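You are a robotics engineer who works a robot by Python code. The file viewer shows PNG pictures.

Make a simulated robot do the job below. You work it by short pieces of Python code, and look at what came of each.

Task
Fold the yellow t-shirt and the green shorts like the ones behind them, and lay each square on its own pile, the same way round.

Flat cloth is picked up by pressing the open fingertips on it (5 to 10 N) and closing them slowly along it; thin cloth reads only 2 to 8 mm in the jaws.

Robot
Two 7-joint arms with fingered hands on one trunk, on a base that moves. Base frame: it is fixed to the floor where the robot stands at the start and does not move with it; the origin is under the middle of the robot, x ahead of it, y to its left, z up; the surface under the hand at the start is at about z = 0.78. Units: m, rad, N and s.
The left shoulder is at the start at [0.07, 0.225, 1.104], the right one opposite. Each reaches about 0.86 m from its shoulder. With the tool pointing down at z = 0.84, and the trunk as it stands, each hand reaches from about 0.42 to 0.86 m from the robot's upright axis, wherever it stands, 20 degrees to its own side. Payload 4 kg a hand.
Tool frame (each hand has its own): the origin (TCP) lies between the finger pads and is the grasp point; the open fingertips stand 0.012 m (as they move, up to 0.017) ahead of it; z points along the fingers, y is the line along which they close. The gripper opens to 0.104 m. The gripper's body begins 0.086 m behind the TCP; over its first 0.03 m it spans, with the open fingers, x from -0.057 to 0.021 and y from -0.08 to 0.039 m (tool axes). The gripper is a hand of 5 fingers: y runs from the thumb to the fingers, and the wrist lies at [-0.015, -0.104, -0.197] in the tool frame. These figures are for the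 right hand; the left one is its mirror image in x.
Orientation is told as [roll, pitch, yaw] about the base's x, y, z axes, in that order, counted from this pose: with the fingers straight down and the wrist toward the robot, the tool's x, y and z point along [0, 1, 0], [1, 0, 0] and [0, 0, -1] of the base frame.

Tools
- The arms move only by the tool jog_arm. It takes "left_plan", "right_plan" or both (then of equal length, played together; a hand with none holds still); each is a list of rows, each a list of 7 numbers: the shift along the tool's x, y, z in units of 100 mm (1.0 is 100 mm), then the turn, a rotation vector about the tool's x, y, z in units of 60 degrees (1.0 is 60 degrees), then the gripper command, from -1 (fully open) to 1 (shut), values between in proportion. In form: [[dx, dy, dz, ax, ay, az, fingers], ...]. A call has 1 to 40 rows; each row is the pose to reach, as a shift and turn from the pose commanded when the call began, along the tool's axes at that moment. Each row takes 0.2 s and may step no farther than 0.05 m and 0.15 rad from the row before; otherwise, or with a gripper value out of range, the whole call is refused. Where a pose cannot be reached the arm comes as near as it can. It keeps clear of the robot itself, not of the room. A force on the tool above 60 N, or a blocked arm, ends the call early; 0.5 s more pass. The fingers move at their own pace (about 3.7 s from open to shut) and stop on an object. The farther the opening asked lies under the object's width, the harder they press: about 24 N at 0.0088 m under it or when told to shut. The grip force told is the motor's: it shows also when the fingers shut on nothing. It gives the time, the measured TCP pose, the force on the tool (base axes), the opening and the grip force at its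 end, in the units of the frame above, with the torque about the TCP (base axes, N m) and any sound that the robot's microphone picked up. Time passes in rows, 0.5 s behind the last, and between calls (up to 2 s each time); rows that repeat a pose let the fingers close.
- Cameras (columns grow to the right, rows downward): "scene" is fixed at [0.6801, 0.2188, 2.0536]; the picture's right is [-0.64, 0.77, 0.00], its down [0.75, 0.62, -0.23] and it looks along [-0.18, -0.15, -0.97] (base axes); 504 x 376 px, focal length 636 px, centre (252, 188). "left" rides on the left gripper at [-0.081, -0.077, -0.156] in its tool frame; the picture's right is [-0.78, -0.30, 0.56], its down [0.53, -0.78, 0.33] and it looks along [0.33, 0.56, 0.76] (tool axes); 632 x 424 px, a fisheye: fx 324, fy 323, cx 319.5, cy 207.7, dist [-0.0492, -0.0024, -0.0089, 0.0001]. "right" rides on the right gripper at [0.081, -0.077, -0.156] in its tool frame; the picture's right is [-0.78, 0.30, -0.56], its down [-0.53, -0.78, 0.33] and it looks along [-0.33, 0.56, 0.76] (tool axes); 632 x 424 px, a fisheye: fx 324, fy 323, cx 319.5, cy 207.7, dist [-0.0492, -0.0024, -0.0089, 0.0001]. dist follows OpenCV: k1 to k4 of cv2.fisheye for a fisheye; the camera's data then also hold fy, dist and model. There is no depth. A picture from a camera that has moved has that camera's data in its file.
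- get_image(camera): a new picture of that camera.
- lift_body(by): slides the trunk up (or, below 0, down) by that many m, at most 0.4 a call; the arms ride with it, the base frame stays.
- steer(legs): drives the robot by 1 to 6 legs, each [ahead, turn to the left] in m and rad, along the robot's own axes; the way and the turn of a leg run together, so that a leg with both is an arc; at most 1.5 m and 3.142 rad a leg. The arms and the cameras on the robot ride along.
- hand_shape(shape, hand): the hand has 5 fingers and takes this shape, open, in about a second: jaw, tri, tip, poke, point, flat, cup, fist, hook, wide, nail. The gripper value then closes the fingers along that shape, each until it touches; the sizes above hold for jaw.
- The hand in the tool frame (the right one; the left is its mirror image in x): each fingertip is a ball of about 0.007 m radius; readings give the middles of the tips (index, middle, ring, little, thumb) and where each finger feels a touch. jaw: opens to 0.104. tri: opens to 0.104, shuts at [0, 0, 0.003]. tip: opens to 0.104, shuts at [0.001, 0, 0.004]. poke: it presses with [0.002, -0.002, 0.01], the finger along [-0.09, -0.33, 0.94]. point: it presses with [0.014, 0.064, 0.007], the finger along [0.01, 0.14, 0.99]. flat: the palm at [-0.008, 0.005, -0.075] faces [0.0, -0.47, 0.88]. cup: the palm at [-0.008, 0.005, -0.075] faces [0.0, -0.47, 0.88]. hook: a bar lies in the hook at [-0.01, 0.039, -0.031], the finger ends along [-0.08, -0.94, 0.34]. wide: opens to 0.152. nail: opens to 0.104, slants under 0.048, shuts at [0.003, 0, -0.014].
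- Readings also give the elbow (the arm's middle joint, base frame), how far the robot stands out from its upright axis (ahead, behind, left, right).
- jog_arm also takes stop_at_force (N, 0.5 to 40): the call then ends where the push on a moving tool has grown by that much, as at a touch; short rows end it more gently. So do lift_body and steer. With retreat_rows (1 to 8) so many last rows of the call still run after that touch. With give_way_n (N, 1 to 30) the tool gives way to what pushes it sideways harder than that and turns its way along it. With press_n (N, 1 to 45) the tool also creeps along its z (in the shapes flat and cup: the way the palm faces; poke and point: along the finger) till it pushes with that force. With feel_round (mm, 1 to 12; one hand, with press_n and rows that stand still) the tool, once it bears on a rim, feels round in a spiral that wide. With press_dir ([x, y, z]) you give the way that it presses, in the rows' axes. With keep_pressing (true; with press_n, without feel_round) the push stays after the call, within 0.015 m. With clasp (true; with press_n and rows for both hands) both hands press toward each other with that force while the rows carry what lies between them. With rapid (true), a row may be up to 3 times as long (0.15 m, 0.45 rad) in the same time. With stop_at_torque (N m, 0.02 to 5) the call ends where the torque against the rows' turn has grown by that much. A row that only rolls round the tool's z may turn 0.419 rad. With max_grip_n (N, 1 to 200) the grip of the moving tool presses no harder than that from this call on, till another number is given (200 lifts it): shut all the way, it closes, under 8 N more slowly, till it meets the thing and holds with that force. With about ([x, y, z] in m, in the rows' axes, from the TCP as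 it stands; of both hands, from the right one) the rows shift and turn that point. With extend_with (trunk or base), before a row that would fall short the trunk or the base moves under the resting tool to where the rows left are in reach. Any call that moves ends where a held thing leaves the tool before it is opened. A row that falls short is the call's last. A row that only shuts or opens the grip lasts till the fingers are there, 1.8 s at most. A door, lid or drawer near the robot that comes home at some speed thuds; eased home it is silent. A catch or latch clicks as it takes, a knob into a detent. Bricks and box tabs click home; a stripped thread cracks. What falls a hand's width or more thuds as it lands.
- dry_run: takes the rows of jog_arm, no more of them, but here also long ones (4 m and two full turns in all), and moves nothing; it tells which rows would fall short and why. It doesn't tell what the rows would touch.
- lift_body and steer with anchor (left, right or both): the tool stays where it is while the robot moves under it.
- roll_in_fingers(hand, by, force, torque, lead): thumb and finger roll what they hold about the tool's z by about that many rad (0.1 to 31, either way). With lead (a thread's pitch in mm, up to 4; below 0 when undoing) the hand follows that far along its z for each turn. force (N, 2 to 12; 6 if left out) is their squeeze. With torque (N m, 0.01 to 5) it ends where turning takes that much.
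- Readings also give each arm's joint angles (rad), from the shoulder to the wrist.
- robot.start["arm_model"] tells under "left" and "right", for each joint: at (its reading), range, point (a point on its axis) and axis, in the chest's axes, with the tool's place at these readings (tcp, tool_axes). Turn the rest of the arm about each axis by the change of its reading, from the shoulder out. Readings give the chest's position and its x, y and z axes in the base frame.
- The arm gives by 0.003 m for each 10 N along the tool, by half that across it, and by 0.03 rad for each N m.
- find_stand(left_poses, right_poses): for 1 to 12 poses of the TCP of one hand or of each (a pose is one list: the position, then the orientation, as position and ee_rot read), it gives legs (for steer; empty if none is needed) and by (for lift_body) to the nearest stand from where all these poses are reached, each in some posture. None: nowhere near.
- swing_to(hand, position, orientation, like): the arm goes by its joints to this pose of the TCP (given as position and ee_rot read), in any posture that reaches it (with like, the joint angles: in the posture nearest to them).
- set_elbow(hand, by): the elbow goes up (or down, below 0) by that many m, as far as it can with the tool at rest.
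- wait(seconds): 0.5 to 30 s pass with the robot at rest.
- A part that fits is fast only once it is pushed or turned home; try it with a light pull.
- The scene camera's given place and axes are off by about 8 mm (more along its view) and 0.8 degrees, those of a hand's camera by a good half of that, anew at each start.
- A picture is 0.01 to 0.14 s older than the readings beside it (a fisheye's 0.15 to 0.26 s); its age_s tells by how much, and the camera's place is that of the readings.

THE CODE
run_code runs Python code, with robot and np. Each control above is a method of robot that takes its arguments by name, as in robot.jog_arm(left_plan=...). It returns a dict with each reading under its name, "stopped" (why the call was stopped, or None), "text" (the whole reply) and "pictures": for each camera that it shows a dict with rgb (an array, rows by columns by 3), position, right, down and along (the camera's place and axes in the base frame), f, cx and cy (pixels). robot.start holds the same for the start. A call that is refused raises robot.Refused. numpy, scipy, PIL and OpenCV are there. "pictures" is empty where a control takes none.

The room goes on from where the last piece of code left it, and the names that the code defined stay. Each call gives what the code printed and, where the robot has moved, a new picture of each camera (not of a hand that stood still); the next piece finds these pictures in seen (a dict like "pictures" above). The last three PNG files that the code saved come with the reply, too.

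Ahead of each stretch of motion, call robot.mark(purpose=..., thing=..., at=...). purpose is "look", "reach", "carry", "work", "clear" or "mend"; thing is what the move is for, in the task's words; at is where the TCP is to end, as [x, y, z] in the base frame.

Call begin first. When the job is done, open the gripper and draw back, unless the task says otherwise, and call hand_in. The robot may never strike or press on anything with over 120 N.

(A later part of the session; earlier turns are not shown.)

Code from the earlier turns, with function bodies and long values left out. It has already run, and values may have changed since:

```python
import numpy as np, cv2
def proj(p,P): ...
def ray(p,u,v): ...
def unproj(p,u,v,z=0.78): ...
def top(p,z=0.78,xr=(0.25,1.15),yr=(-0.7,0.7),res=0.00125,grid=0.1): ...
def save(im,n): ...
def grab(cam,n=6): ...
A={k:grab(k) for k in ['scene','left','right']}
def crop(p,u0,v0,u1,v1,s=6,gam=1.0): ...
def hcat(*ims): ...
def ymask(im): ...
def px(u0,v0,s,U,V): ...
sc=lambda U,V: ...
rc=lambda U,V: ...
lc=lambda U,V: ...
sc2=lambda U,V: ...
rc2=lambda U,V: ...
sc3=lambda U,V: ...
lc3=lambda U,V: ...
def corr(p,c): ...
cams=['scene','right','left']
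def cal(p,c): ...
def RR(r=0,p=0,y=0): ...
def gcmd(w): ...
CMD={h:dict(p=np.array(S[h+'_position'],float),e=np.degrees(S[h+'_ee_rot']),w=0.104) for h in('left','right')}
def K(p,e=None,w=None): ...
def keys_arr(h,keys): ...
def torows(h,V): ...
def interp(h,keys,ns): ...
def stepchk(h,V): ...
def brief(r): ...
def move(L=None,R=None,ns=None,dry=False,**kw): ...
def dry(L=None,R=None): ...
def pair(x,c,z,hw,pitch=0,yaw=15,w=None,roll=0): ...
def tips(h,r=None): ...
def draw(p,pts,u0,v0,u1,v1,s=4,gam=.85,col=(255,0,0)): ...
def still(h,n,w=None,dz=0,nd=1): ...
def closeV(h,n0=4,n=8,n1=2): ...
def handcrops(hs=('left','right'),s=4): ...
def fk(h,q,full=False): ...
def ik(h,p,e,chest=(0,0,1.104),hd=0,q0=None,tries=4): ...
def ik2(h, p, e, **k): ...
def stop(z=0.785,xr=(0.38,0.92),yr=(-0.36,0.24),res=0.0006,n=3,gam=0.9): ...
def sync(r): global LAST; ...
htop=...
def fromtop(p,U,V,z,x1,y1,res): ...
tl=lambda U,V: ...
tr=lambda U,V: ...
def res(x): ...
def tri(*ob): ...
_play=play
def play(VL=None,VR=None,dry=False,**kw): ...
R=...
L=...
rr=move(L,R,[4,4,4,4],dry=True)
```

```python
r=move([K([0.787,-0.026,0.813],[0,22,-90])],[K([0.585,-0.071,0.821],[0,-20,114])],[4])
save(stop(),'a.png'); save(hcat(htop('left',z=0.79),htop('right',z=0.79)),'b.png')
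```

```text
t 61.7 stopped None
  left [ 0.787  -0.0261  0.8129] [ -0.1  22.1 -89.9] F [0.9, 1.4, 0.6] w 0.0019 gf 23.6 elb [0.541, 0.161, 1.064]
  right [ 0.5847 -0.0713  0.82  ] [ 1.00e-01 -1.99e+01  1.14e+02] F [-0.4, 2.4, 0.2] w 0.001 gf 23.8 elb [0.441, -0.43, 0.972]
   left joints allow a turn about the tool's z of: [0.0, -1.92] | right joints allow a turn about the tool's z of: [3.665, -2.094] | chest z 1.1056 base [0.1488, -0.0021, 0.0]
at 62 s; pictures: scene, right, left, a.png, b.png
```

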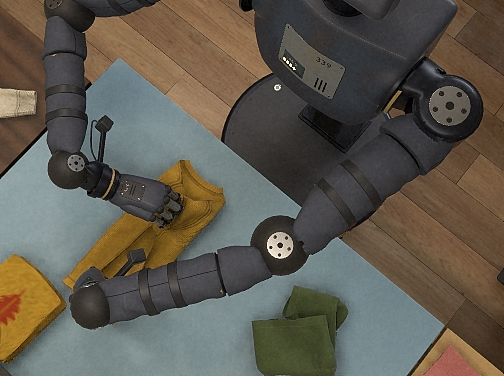

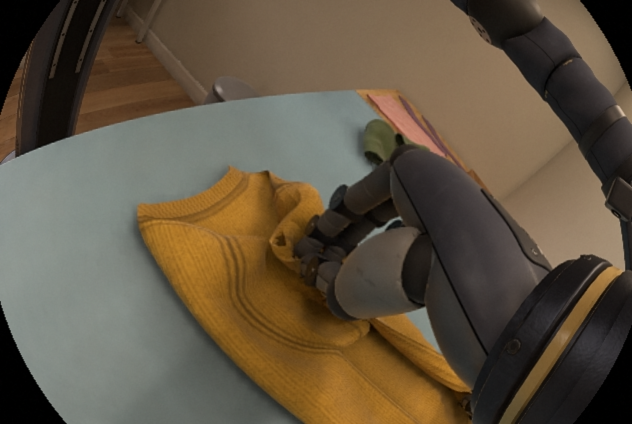

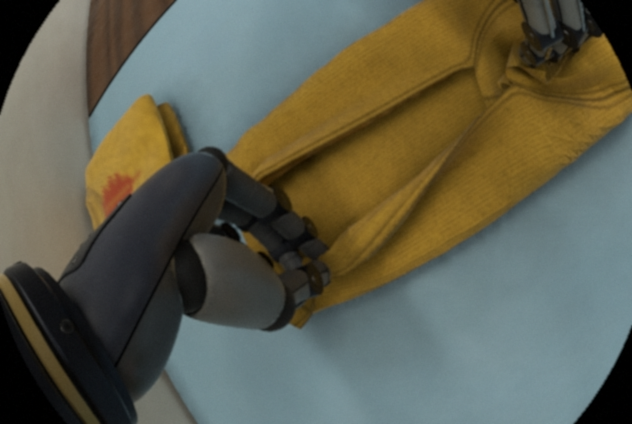

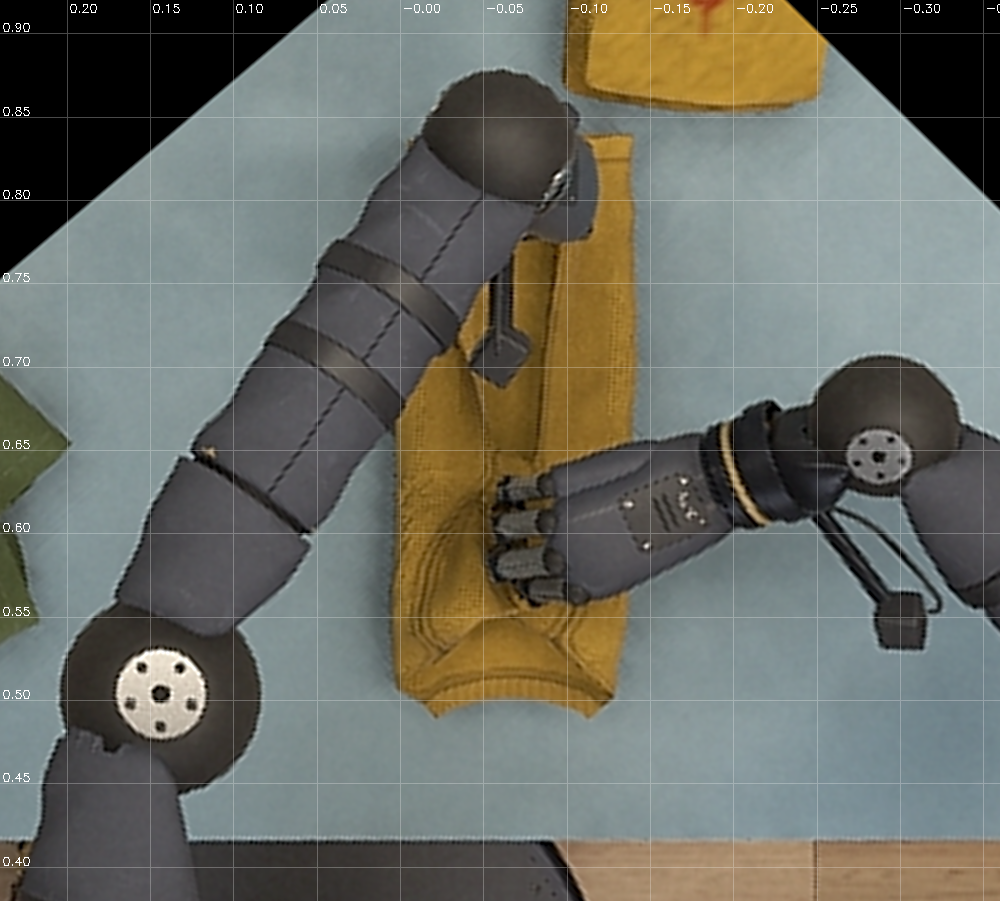

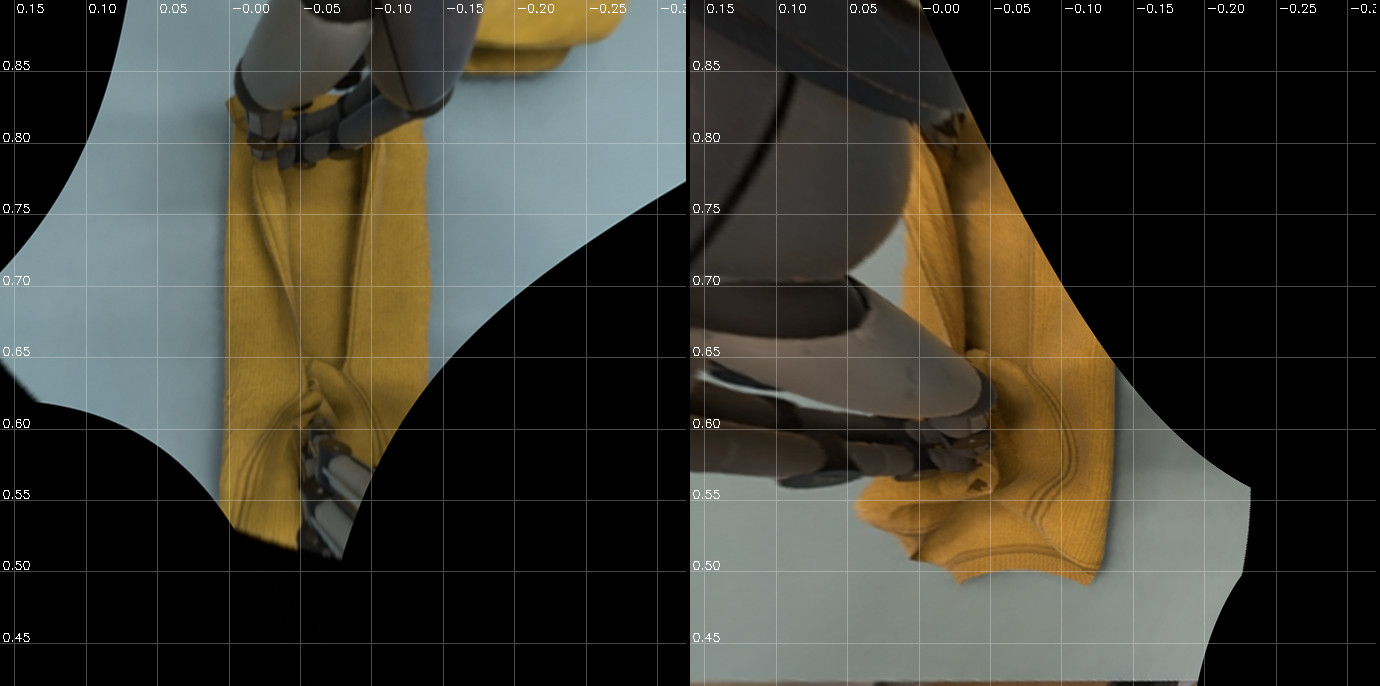

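```python
L=[K([0.787,-0.052,0.810],[0,14,-90],0.03),K([0.787,-0.054,0.818],[0,11,-90]),K([0.775,-0.04,0.86],[0,4,-88]),K([0.72,0.04,0.895],[0,0,-82]),K([0.64,0.12,0.90],[0,0,-75])]
R=[K([0.586,-0.075,0.821],[0,-17,114],0.032),K([0.593,-0.093,0.818],[0,-5,112],0.034),K([0.605,-0.14,0.818],[0,0,108]),K([0.61,-0.19,0.865],[0,0,98]),K([0.60,-0.22,0.90],[0,0,85])]
ns=[7,3,4,4,4]
rr=move(L,R,ns,dry=True)
if 'every row is in reach' in rr['text']:
    robot.mark(purpose='clear',thing='yellow t-shirt',at=[0.60,-0.22,0.90])
    r=move(L,R,ns)
    save(stop(),'a.png'); save(hcat(htop('left',z=0.79),htop('right',z=0.79)),'b.png')
```

```text
{'left': (np.float64(0.037), 0.04), 'right': (np.float64(0.02), 0.091)}
every row is in reach
left fingertips at the last pose, as now bent (base frame): [[0.639, 0.109, 0.896], [0.652, 0.118, 0.897], [0.668, 0.125, 0.9], [0.682, 0.127, 0.912], [0.638, 0.123, 0.899]]
right fingertips at the last pose, as now bent (base frame): [[0.595, -0.21, 0.897], [0.612, -0.212, 0.897], [0.628, -0.22, 0.9], [0.643, -0.218, 0.913], [0.601, -0.219, 0.901]]
t 66.5 stopped None
  left [0.6403 0.12   0.8998] [  0.2   0.  -75.2] F [1.9, 0.0, 0.5] w 0.0307 gf 0.0 elb [0.438, 0.47, 1.0701]
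  right [ 0.6005 -0.2194  0.901 ] [ 0.  0. 85.] F [-0.3, 0.7, 0.9] w 0.0326 gf 0.0 elb [0.366, -0.518, 1.062]
   left joints allow a turn about the tool's z of: [2.793, -2.967] | right joints allow a turn about the tool's z of: [3.142, -2.618] | chest z 1.1049 base [0.1488, -0.0021, 0.0]
at 66 s; pictures: scene, right, left, a.png, b.png
```

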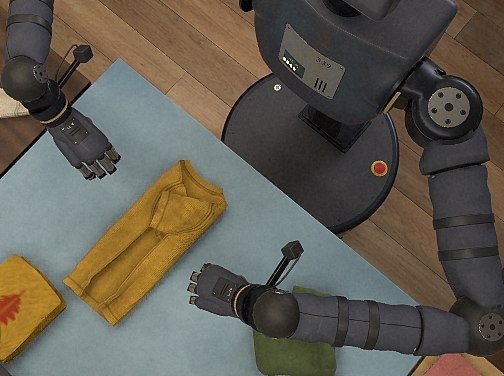

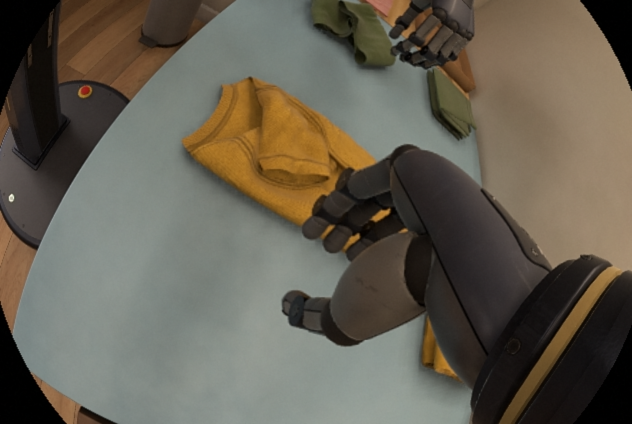

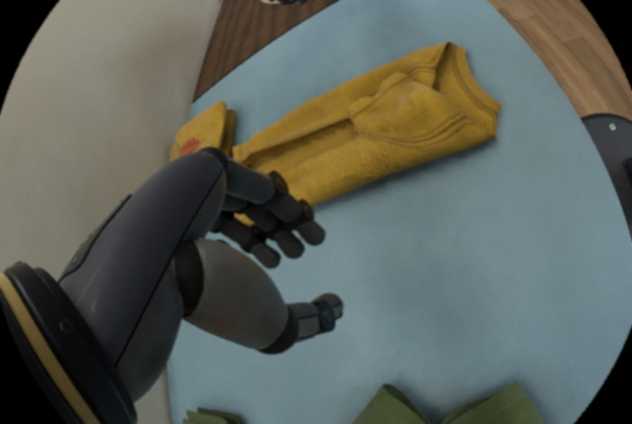

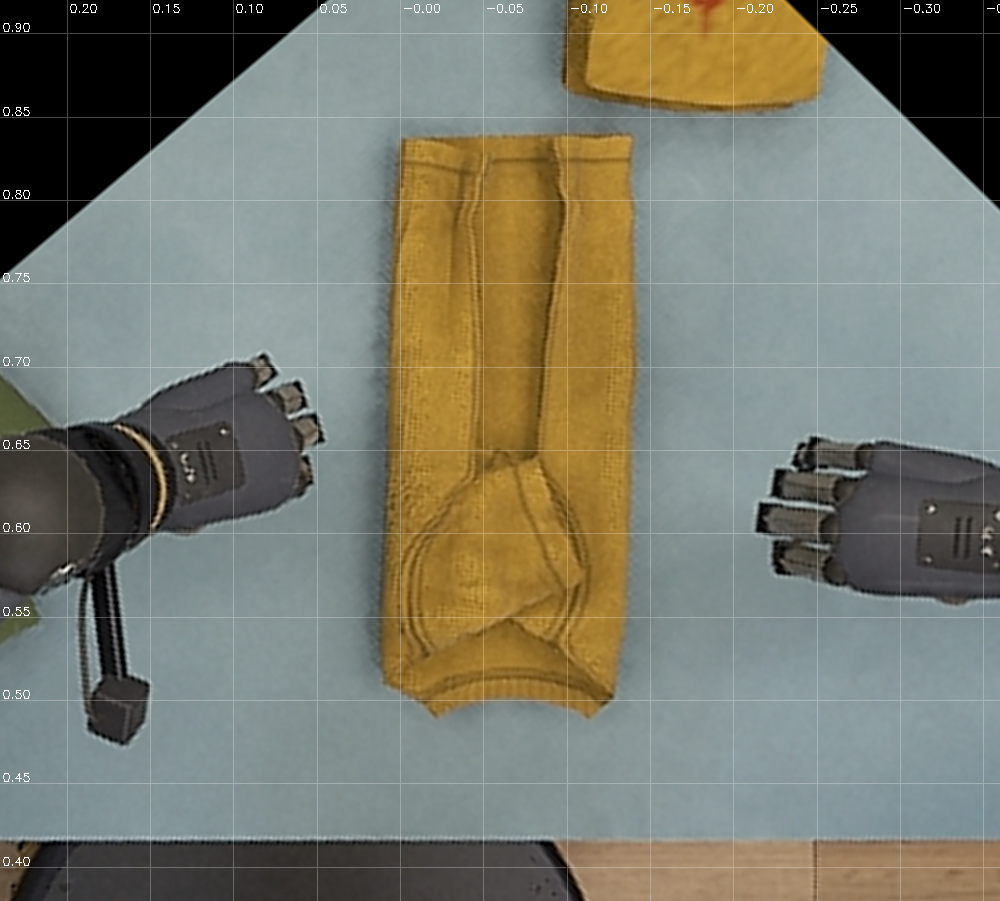

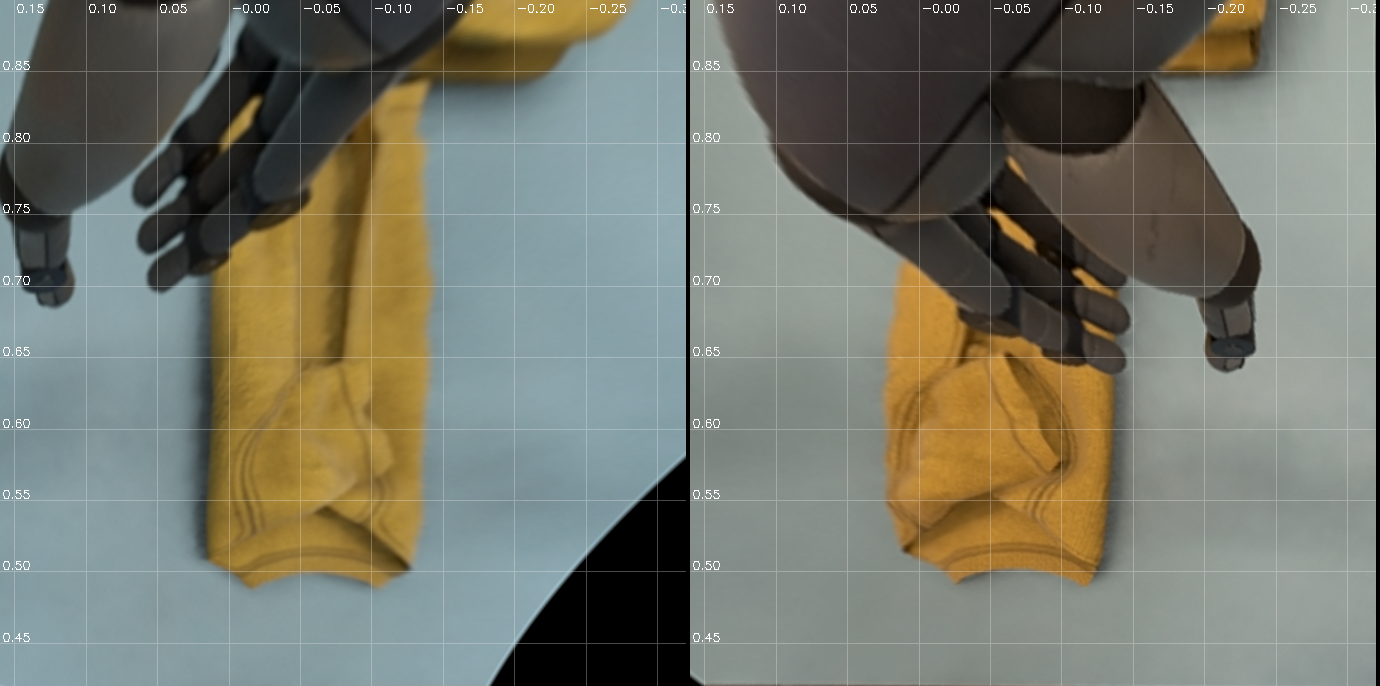

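```python
E={k:cal(grab(k,4),k) for k in cams}
Ar=cal(A['right'],'right')
save(hcat(crop(Ar,500,180,632,290,6,.8),crop(E['right'],400,20,520,220,4,.8)),'a.png')
save(top(Ar,z=0.0,xr=(0.6,1.6),yr=(-4,-1.0),res=0.003,grid=0.1),'b.png')
save(hcat(crop(E['right'],170,60,380,230,4,.8),crop(E['left'],330,30,510,190,4,.8)),'c.png')
```

```text
at 66 s; pictures: a.png, b.png, c.png
```

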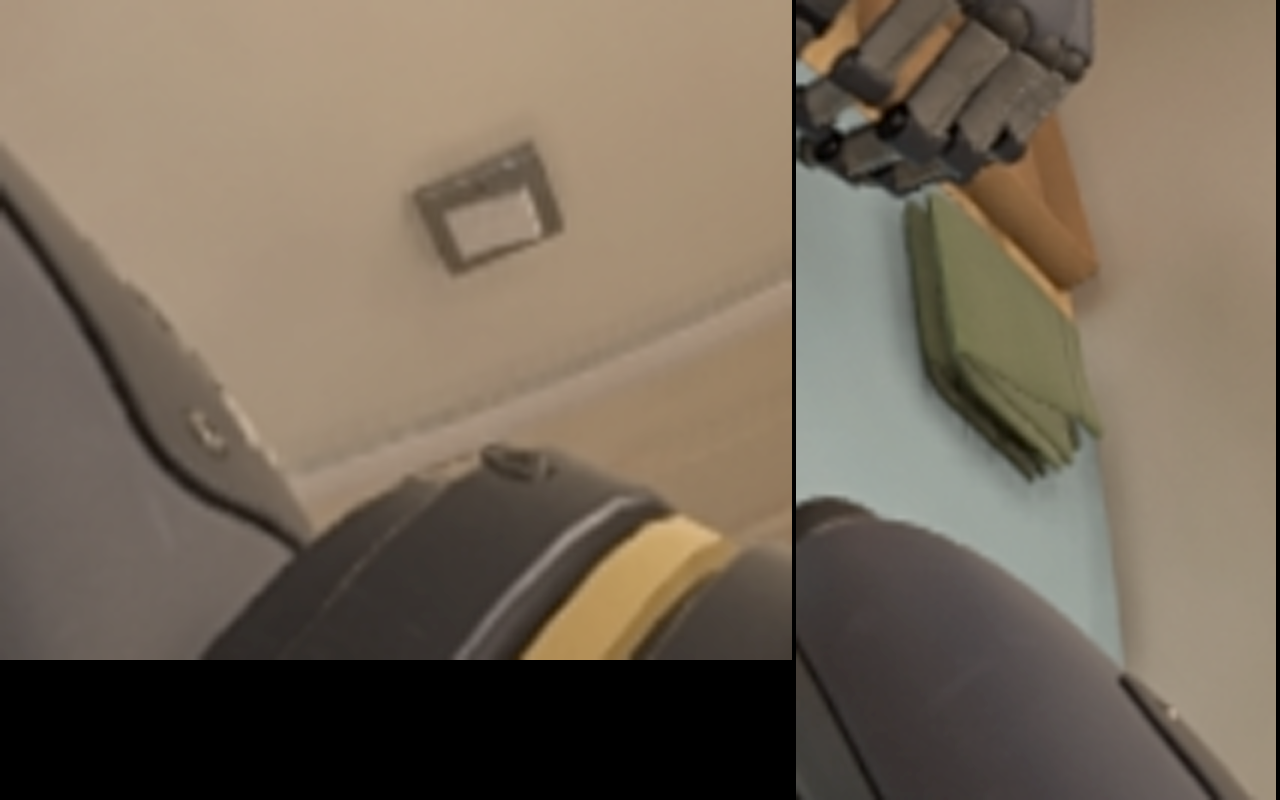

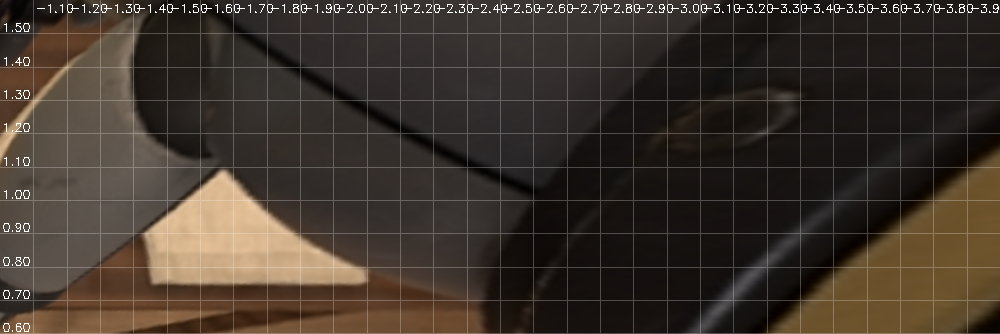

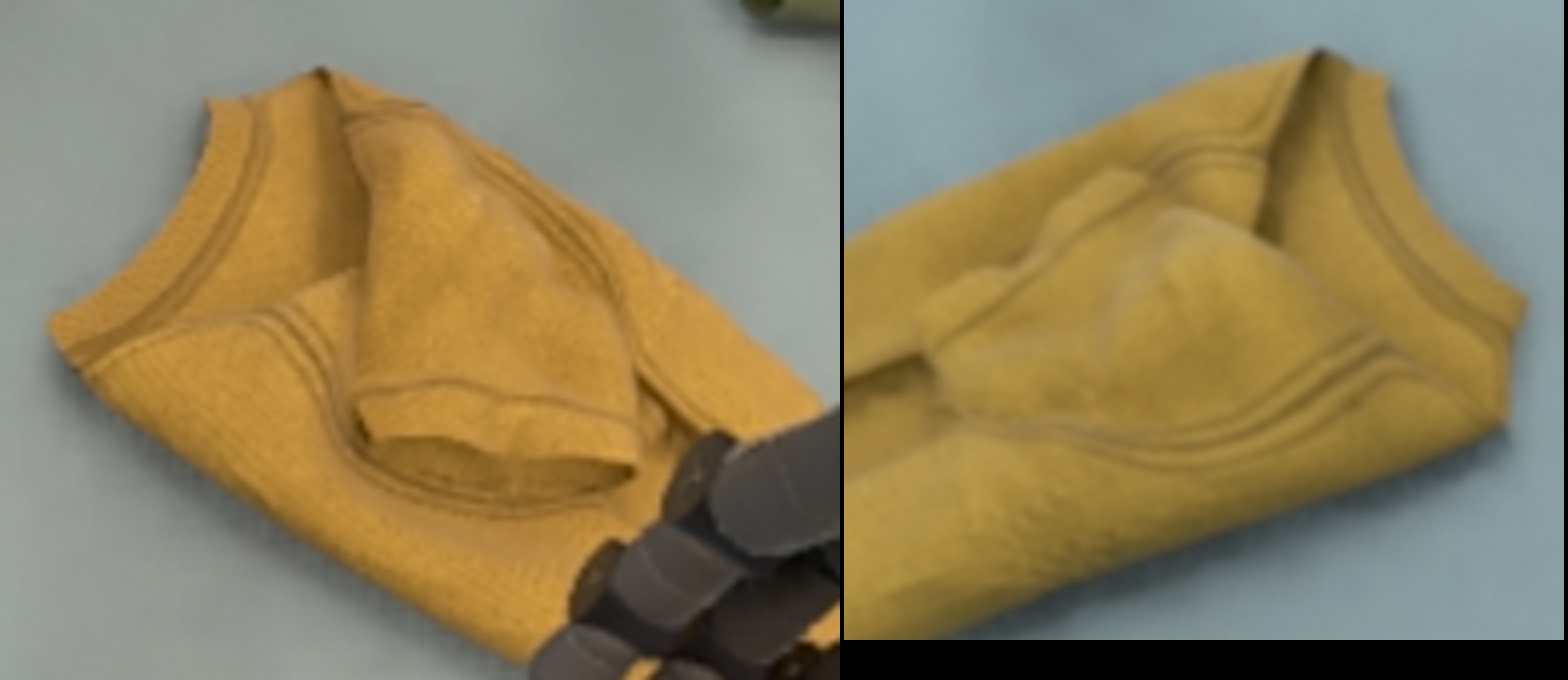

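```python
for uv in(px(500,180,6,310,505),px(500,180,6,780,305)): print(unproj(Ar,*uv,0.0),ray(Ar,*uv))
tests=[('left',[.812,-.07,.795],[0,0,0]),('left',[.553,-.066,.825],[0,-20,0]),('left',[.553,-.066,.825],[0,-10,0]),('left',[.51,-.066,.82],[0,0,0]),('left',[.51,-.066,.82],[0,10,0]),
('right',[.525,-.066,.795],[0,0,0]),('right',[.525,-.066,.795],[0,-10,0]),('right',[.975,-.175,.86],[0,-25,0]),('right',[1.0,-.175,.86],[0,-40,0]),('right',[.86,-.175,1.0],[0,-15,0])]
for bx in(0.149,0.22):
  for cz in(1.104,1.2):
    print('base',bx,cz)
    for t in tests: print(' ',t[0],np.round(t[1],3),t[2],*ik(*t,chest=np.array([bx,0,cz])))
dry([K([.812,-.07,.87],[0,0,0]),K([.812,-.07,.795]),K([.68,-.068,.87],[0,-8,0]),K([.553,-.066,.825],[0,-15,0]),K([.51,-.066,.82],[0,0,0])],None)
```

```text
[ 2.94250229 -4.8053784   0.        ] [ 0.47107908 -0.85151596 -0.23022829]
[-9.34324335 17.18057068  0.        ] [ 0.4878282  -0.87067212  0.06287844]
base 0.149 1.104
  left [ 0.812 -0.07   0.795] [0, 0, 0] 0.0 [ 1.17 -0.03 -1.26  1.05  0.51 -1.29  1.06] [0.52 0.2  0.98]
  left [ 0.553 -0.066  0.825] [0, -20, 0] 0.0 [ 1.35  0.03 -1.88  2.12  0.36 -1.96  2.04] [0.54 0.21 1.03]
  left [ 0.553 -0.066  0.825] [0, -10, 0] 0.0 [ 1.16  0.11 -1.62  2.1   0.36 -1.95  1.77] [0.52 0.24 0.97]
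  left [ 0.51  -0.066  0.82 ] [0, 0, 0] 0.0 [ 1.27  0.08 -1.66  2.13  0.65 -1.91  1.93] [0.53 0.23 1.  ]
  left [ 0.51  -0.066  0.82 ] [0, 10, 0] 0.0 [ 1.09  0.11 -1.44  2.07  0.69 -1.96  1.71] [0.51 0.24 0.95]
  right [ 0.525 -0.066  0.795] [0, 0, 0] 0.0 [ 0.68  0.51 -1.21  2.39  0.22 -1.91  1.33] [ 0.41 -0.37  0.88]
  right [ 0.525 -0.066  0.795] [0, -10, 0] 0.0 [ 0.48  0.49 -1.19  2.44 -0.15 -1.87  1.19] [ 0.37 -0.36  0.84]
  right [ 0.975 -0.175  0.86 ] [0, -25, 0] 0.0 [ 1.14  0.32 -0.98  0.94  0.34 -0.72  0.74] [ 0.51 -0.31  0.98]
  right [ 1.    -0.175  0.86 ] [0, -40, 0] 0.0 [ 1.05  0.28 -0.92  0.87 -0.15 -0.48  1.09] [ 0.5  -0.3   0.95]
  right [ 0.86  -0.175  1.   ] [0, -15, 0] 0.0 [ 1.32  0.57 -1.    1.51  0.67 -1.33  0.77] [ 0.5  -0.39  1.04]
base 0.149 1.2
  left [ 0.812 -0.07   0.795] [0, 0, 0] 0.0 [ 1.04 -0.1  -1.28  0.84  0.4  -1.09  1.07] [0.5  0.17 1.04]
  left [ 0.553 -0.066  0.825] [0, -20, 0] 0.0 [ 0.95  0.11 -1.84  1.94 -0.08 -1.85  1.82] [0.48 0.24 1.  ]
  left [ 0.553 -0.066  0.825] [0, -10, 0] 0.0 [ 0.53  0.13 -1.35  1.95 -0.26 -1.76  1.3 ] [0.39 0.25 0.92]
  left [ 0.51  -0.066  0.82 ] [0, 0, 0] 0.0 [ 0.61  0.13 -1.41  2.   -0.02 -1.87  1.41] [0.41 0.25 0.93]
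  left [ 0.51  -0.066  0.82 ] [0, 10, 0] 0.0 [ 0.69  0.13 -1.36  1.95  0.25 -1.86  1.43] [0.43 0.25 0.95]
  right [ 0.525 -0.066  0.795] [0, 0, 0] 0.0 [ 0.48  0.55 -1.27  2.21 -0.01 -1.64  1.31] [ 0.36 -0.38  0.94]
  right [ 0.525 -0.066  0.795] [0, -10, 0] 0.0 [ 0.51  0.58 -1.44  2.23 -0.24 -1.61  1.45] [ 0.36 -0.39  0.95]
  right [ 0.975 -0.175  0.86 ] [0, -25, 0] 0.0 [ 1.13  0.27 -1.26  0.71  0.27 -0.48  1.03] [ 0.51 -0.29  1.07]
  right [ 1.    -0.175  0.86 ] [0, -40, 0] 0.0 [ 0.98  0.12 -0.77  0.5  -0.83 -0.24  1.58] [ 0.5  -0.25  1.03]
  right [ 0.86  -0.175  1.   ] [0, -15, 0] 0.0 [ 1.17  0.59 -1.08  1.52  0.56 -1.17  0.86] [ 0.48 -0.4   1.1 ]
base 0.22 1.104
  left [ 0.812 -0.07   0.795] [0, 0, 0] 0.0 [ 1.13  0.08 -1.33  1.4   0.49 -1.46  1.24] [0.59 0.23 0.97]
  left [ 0.553 -0.066  0.825] [0, -20, 0] 0.0 [ 1.64 -0.27 -2.08  2.22  0.75 -1.96  2.56] [0.6  0.12 1.12]
  left [ 0.553 -0.066  0.825] [0, -10, 0] 0.0 [ 1.47 -0.08 -1.9   2.22  0.69 -1.96  2.28] [0.61 0.18 1.06]
  left [ 0.51  -0.066  0.82 ] [0, 0, 0] 0.0 [ 1.39 -0.08 -1.81  2.25  0.82 -1.96  2.28] [0.61 0.18 1.04]
  left [ 0.51  -0.066  0.82 ] [0, 10, 0] 0.0 [ 1.24  0.02 -1.64  2.21  0.85 -1.96  2.07] [0.6  0.21 1.  ]
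  right [ 0.525 -0.066  0.795] [0, 0, 0] 2.14 [ 1.26  0.37 -1.86  2.46  0.57 -1.93  2.06] [ 0.59 -0.33  1.  ]
  right [ 0.525 -0.066  0.795] [0, -10, 0] 2.6 [ 1.51  0.07 -2.21  2.46  0.6  -1.96  2.52] [ 0.62 -0.23  1.07]
  right [ 0.975 -0.175  0.86 ] [0, -25, 0] 0.0 [ 1.03  0.52 -1.03  1.38  0.27 -0.92  0.92] [ 0.55 -0.37  0.96]
  right [ 1.    -0.175  0.86 ] [0, -40, 0] 0.0 [ 0.89  0.46 -0.92  1.33 -0.16 -0.7   1.11] [ 0.53 -0.36  0.92]
  right [ 0.86  -0.175  1.   ] [0, -15, 0] 0.0 [ 1.31  0.71 -1.03  1.82  0.7  -1.44  0.93] [ 0.55 -0.43  1.05]
base 0.22 1.2
  left [ 0.812 -0.07   0.795] [0, 0, 0] 0.0 [ 0.97  0.04 -1.36  1.24  0.34 -1.29  1.25] [0.56 0.22 1.02]
  left [ 0.553 -0.066  0.825] [0, -20, 0] 0.0 [ 0.34  0.13 -1.51  2.04 -0.67 -1.81  1.32] [0.4  0.25 0.89]
  left [ 0.553 -0.066  0.825] [0, -10, 0] 0.0 [ 1.    0.05 -1.9   2.07  0.17 -1.96  1.97] [0.56 0.22 1.02]
  left [ 0.51  -0.066  0.82 ] [0, 0, 0] 0.0 [ 0.97  0.04 -1.86  2.11  0.33 -1.96  2.01] [0.56 0.22 1.01]
  left [ 0.51  -0.066  0.82 ] [0, 10, 0] 0.0 [ 0.75  0.11 -1.58  2.09  0.3  -1.96  1.7 ] [0.52 0.24 0.96]
  right [ 0.525 -0.066  0.795] [0, 0, 0] 0.0 [ 0.41  0.57 -1.42  2.35 -0.16 -1.75  1.41] [ 0.41 -0.39  0.94]
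  right [ 0.525 -0.066  0.795] [0, -10, 0] 0.0 [ 0.14  0.55 -1.31  2.34 -0.53 -1.63  1.28] [ 0.34 -0.38  0.91]
  right [ 0.975 -0.175  0.86 ] [0, -25, 0] 0.0 [ 0.9   0.46 -1.05  1.22  0.1  -0.73  1.03] [ 0.53 -0.35  1.02]
  right [ 1.    -0.175  0.86 ] [0, -40, 0] 0.0 [ 0.82  0.4  -1.    1.11 -0.47 -0.55  1.44] [ 0.52 -0.34  1.  ]
  right [ 0.86  -0.175  1.   ] [0, -15, 0] 0.0 [ 1.11  0.73 -1.08  1.83  0.53 -1.29  1.  ] [ 0.53 -0.43  1.09]
every row is in reach
left fingertips at the last pose, as now bent (base frame): [[0.532, -0.071, 0.817], [0.532, -0.054, 0.817], [0.533, -0.038, 0.821], [0.534, -0.022, 0.833], [0.487, -0.065, 0.818]]
at 66 s; pictures: scene
```

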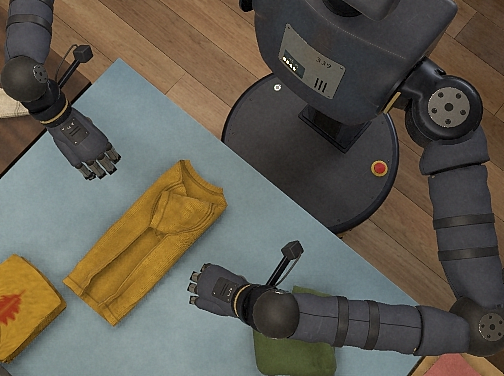

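```python
L=[K([0.77,-0.02,0.885],[0,0,-20],0.032),K([0.812,-0.069,0.845],[0,0,0]),K([0.812,-0.069,0.799],[0,0,0])]
R=[K([0.595,-0.28,0.905],[0,0,66]),K([0.59,-0.305,0.905],[0,0,58]),K([0.59,-0.305,0.905])]
ns=[9,5,4]
rr=move(L,R,ns,dry=True)
if 'every row is in reach' in rr['text']:
    robot.mark(purpose='reach',thing='yellow t-shirt',at=[0.812,-0.069,0.793])
    r=move(L,R,ns)
    save(handcrops(('left',)),'a.png')
```

```text
{'left': (np.float64(0.029), 0.143), 'right': (np.float64(0.009), 0.049)}
every row is in reach
left fingertips at the last pose, as now bent (base frame): [[0.834, -0.075, 0.795], [0.834, -0.058, 0.795], [0.835, -0.042, 0.799], [0.836, -0.026, 0.811], [0.789, -0.069, 0.796]]
right fingertips at the last pose, as now bent (base frame): [[0.597, -0.281, 0.901], [0.612, -0.29, 0.901], [0.626, -0.299, 0.905], [0.64, -0.306, 0.917], [0.576, -0.326, 0.902]]
t 70.6 stopped None
  left [ 0.8115 -0.0683  0.7989] [ 0.   0.2 -0.1] F [1.5, -0.5, 1.8] w 0.032 gf 0.2 elb [0.542, 0.206, 1.04]
  right [ 0.5897 -0.3053  0.9044] [ 0.1 -0.1 57.9] F [-0.6, 1.9, 0.9] w 0.0326 gf 0.2 elb [0.274, -0.551, 1.091]
   left joints allow a turn about the tool's z of: [1.396, -0.698] | right joints allow a turn about the tool's z of: [2.967, -2.793] | chest z 1.1051 base [0.1488, -0.0021, 0.0]
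at 71 s; pictures: scene, right, left, a.png
```

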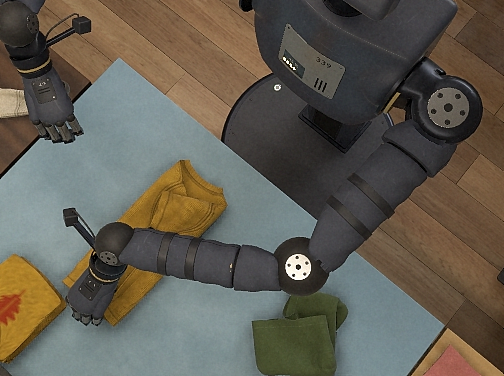

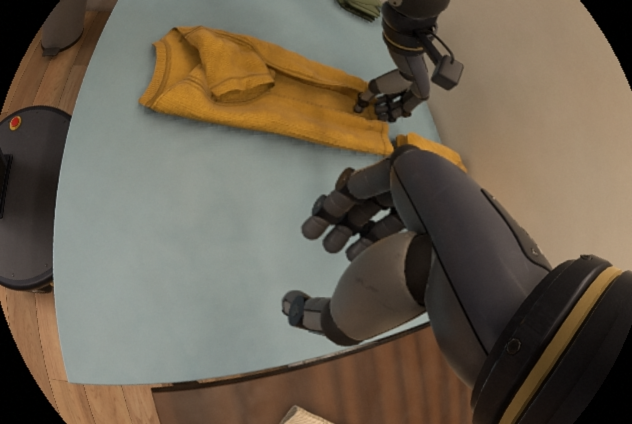

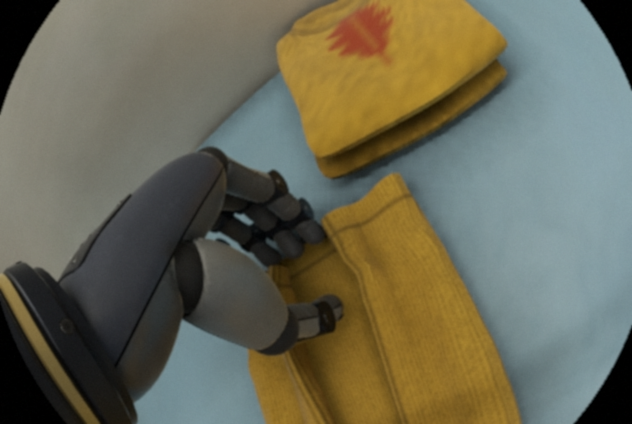

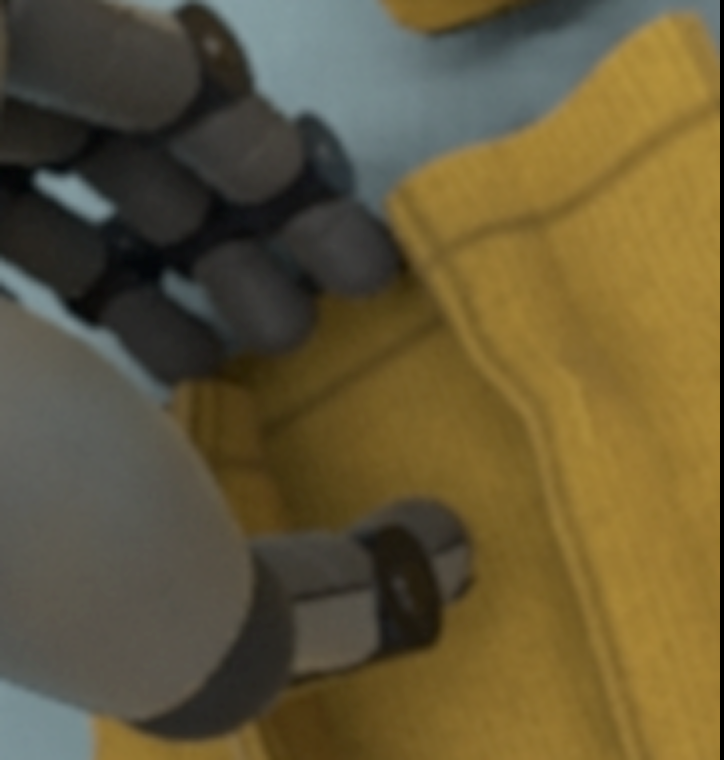

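```python
F1=cal(grab('left',4),'left')
r=play(closeV('left',4,6,2),None,press_n=8)
save(handcrops(('left',)),'a.png')
if r['left_grip_width']>0.002:
    robot.mark(purpose='work',thing='yellow t-shirt',at=[0.553,-0.064,0.828])
    r=move([K([0.797,-0.069,0.828],[0,-3,0]),K([0.75,-0.068,0.862],[0,-7,0]),K([0.685,-0.067,0.878],[0,-10,0])],None,[3,3,4])
    save(crop(grab('right',3),120,0,420,170,4,.8),'b.png'); save(stop(),'c.png')
```

```text
t 74.1 stopped None
  left [ 0.8129 -0.0685  0.7917] [-0.1 -0.3  0. ] F [2.0, 0.8, 8.6] w 0.0038 gf 23.9 elb [0.541, 0.205, 1.035]
  right [ 0.5891 -0.3052  0.9048] [ 0.1 -0.1 57.9] F [-0.5, 2.0, 0.8] w 0.0326 gf 0.0 elb [0.274, -0.551, 1.091]
   left joints allow a turn about the tool's z of: [1.396, -0.698] | chest z 1.1051 base [0.1488, -0.0021, 0.0]
t 76.5 stopped None
  left [ 0.684  -0.0672  0.8762] [-0.2 -9.8  0.1] F [1.7, 0.3, -0.5] w 0.0026 gf 24.0 elb [0.545, 0.259, 1.068]
  right [ 0.5898 -0.3053  0.9046] [ 0.1 -0.1 57.9] F [0.0, 1.4, 1.7] w 0.0326 gf 0.0 elb [0.274, -0.551, 1.092]
   left joints allow a turn about the tool's z of: [4.014, -1.745] | chest z 1.1064 base [0.1488, -0.0021, 0.0]
at 77 s; pictures: scene, left, a.png, b.png, c.png
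```

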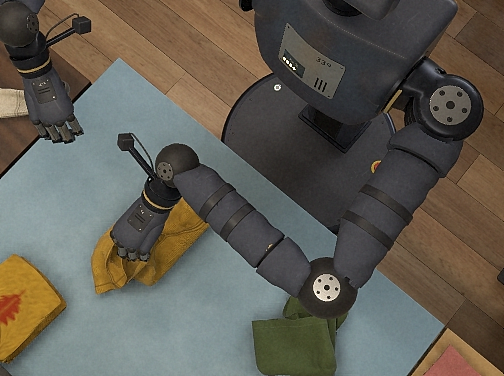

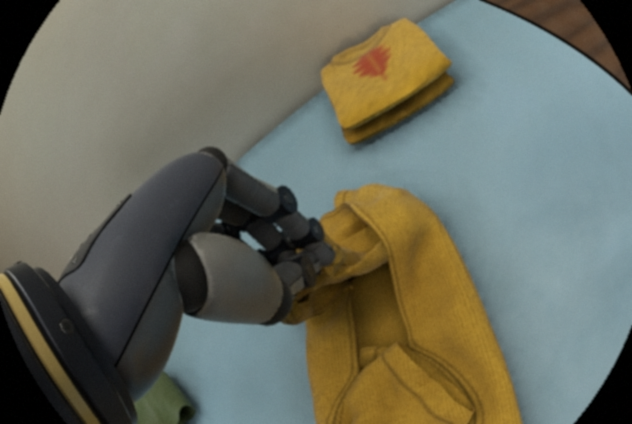

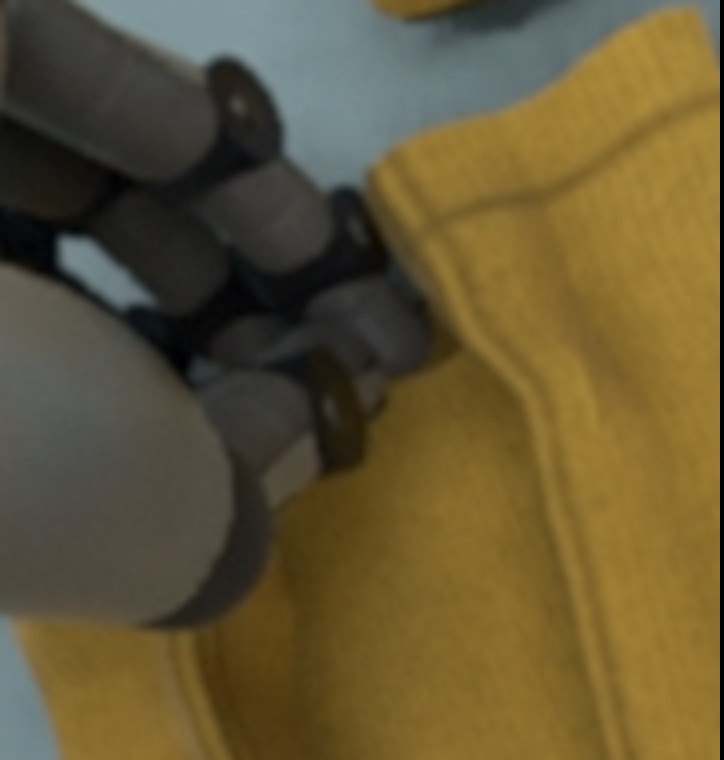

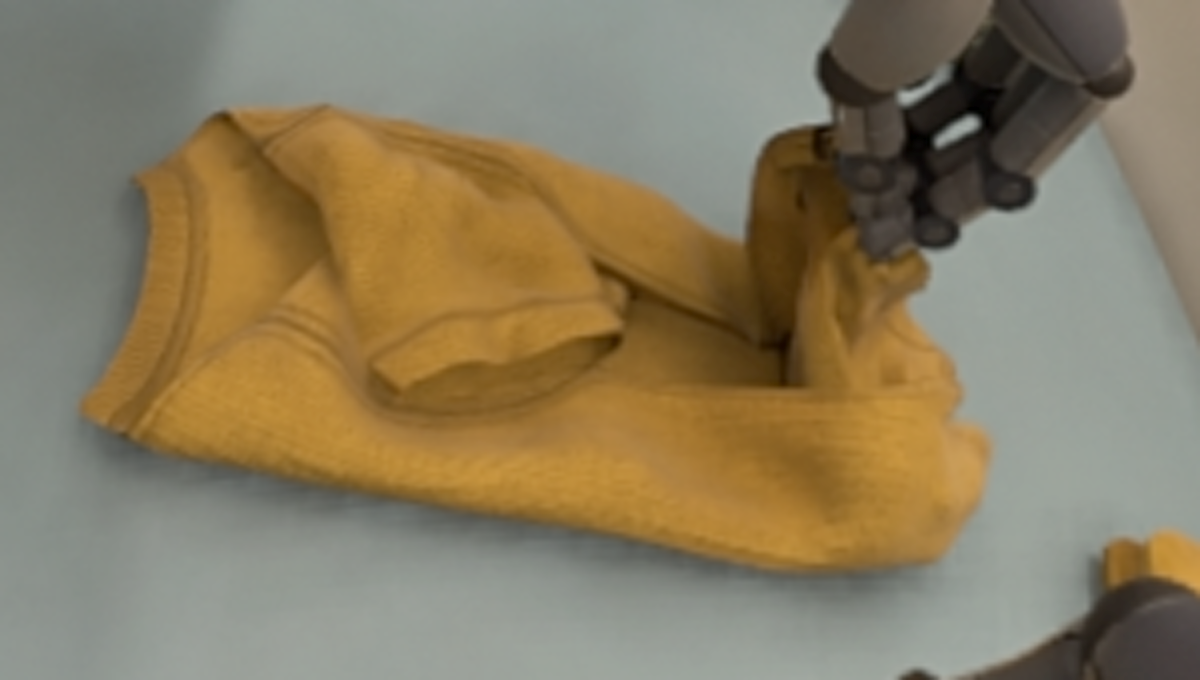

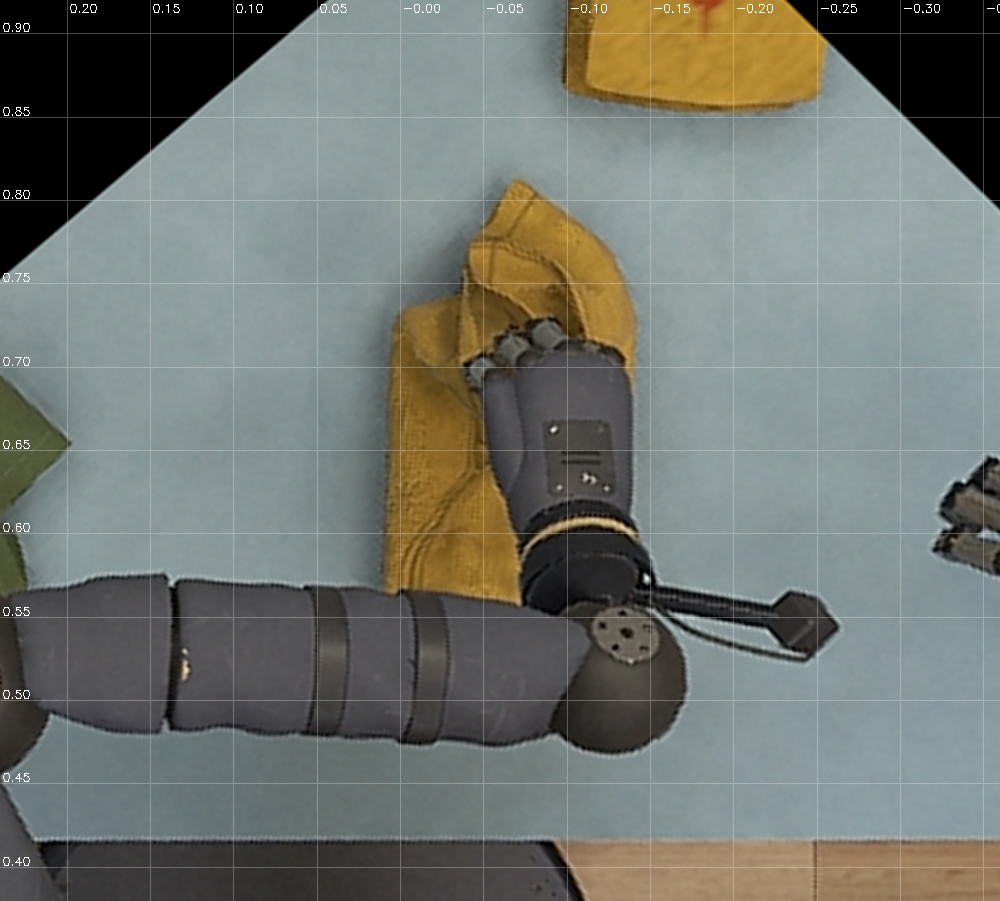

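```python
robot.mark(purpose='mend',thing='yellow t-shirt',at=[0.815,-0.069,0.803])
r=move([K([0.75,-0.068,0.866],[0,-7,0]),K([0.80,-0.069,0.835],[0,-2,0]),K([0.818,-0.069,0.803],[0,0,0])],None,[4,3,4])
save(crop(grab('right',3),120,0,420,170,4,.8),'b.png'); save(stop(),'c.png')
```

```text
t 79.6 stopped None
  left [ 0.8176 -0.0688  0.8025] [ 0.1 -0.1 -0.1] F [0.7, 0.8, 2.1] w 0.0026 gf 24.8 elb [0.542, 0.203, 1.037]
  right [ 0.5897 -0.3053  0.9044] [ 0.1 -0.1 57.9] F [-0.3, 1.0, 1.9] w 0.0326 gf 0.1 elb [0.274, -0.551, 1.089]
   left joints allow a turn about the tool's z of: [1.396, -0.698] | chest z 1.1038 base [0.1488, -0.0021, 0.0]
at 80 s; pictures: scene, left, b.png, c.png
```

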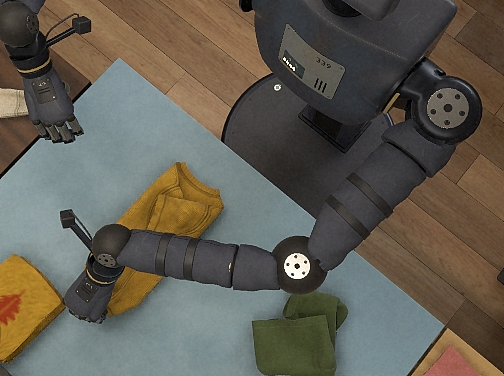

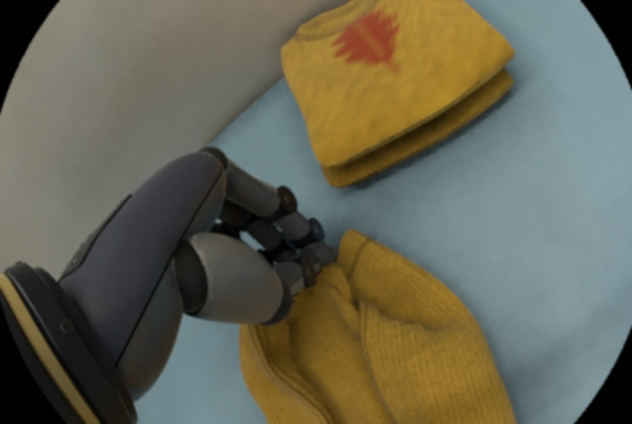

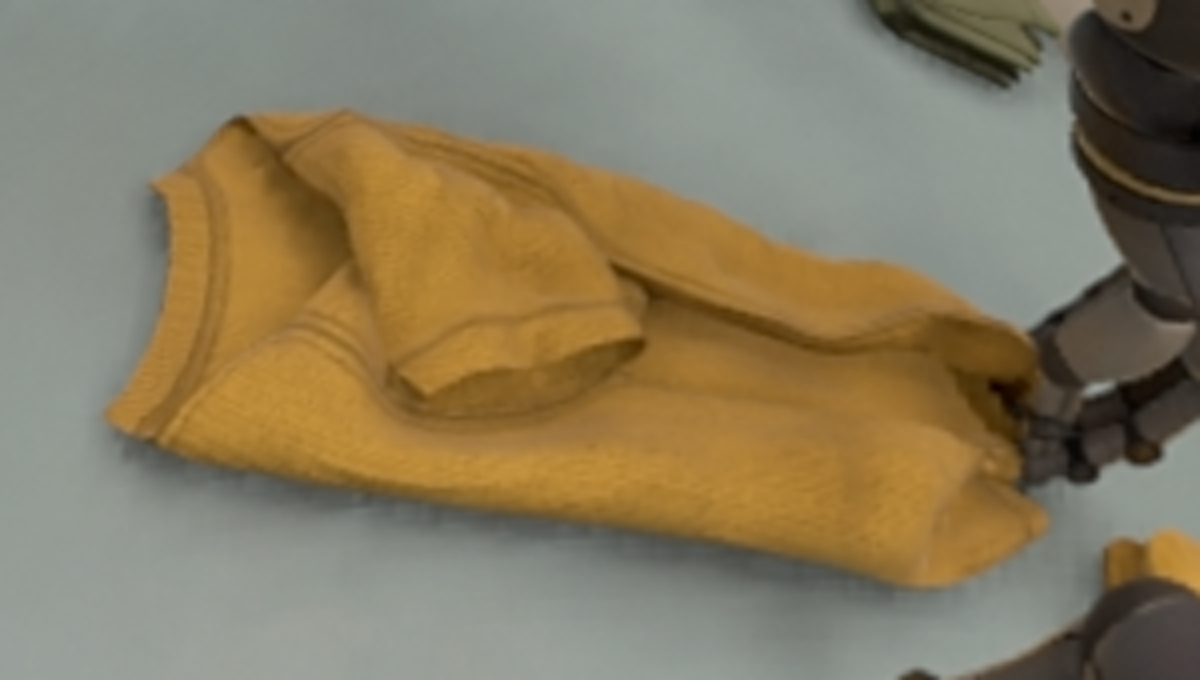

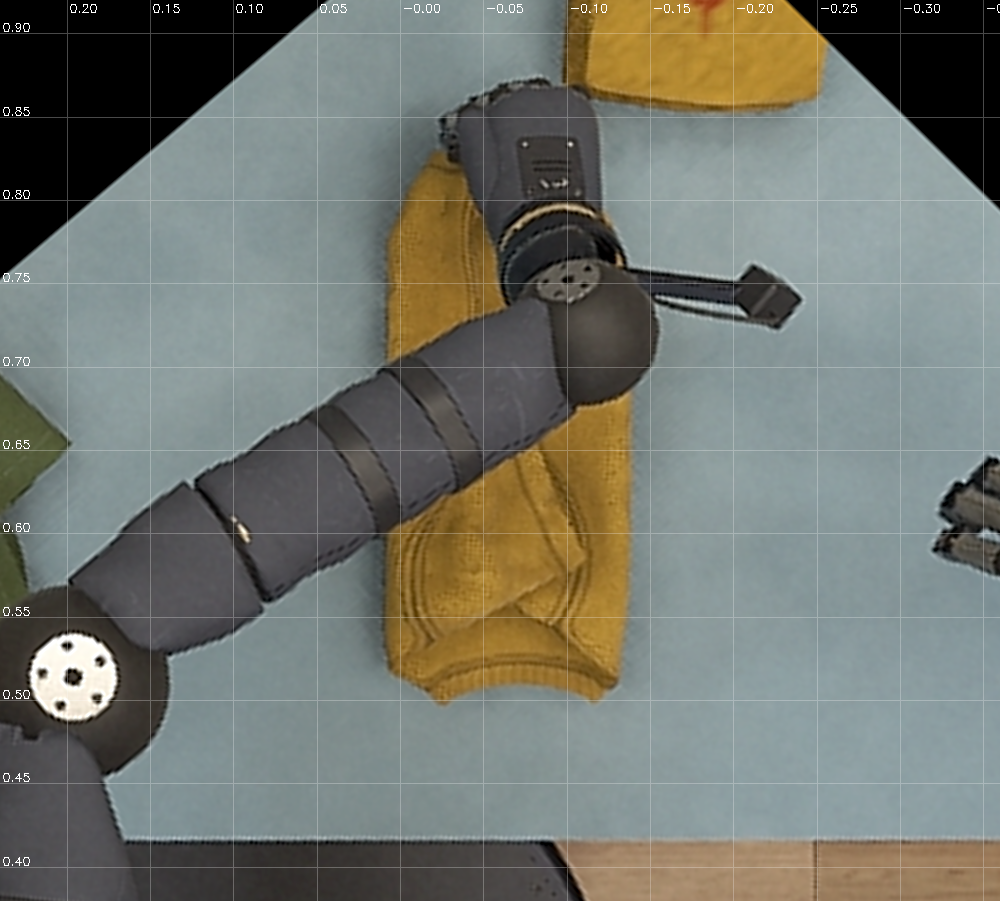

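```python
r=move([K([0.82,-0.068,0.805],[0,0,0],0.026),K([0.82,-0.06,0.85],[0,-2,-6],0.032),K([0.79,0.05,0.895],[0,-8,-40])],None,[5,3,6])
save(crop(grab('right',3),120,0,420,170,4,.8),'b.png'); save(stop(xr=(0.46,0.90),yr=(-0.25,0.15),res=0.00045),'c.png')
```

```text
t 83.9 stopped None
  left [0.79   0.0497 0.8953] [ -0.1  -8.3 -39.9] F [0.8, -1.5, 0.6] w 0.0294 gf 0.1 elb [0.504, 0.389, 1.074]
  right [ 0.5896 -0.3052  0.9044] [ 0.1 -0.1 57.9] F [-0.5, 1.3, 1.5] w 0.0326 gf 0.1 elb [0.274, -0.551, 1.09]
   left joints allow a turn about the tool's z of: [1.571, -2.618] | chest z 1.1048 base [0.1488, -0.0021, 0.0]
at 84 s; pictures: scene, left, b.png, c.png
```

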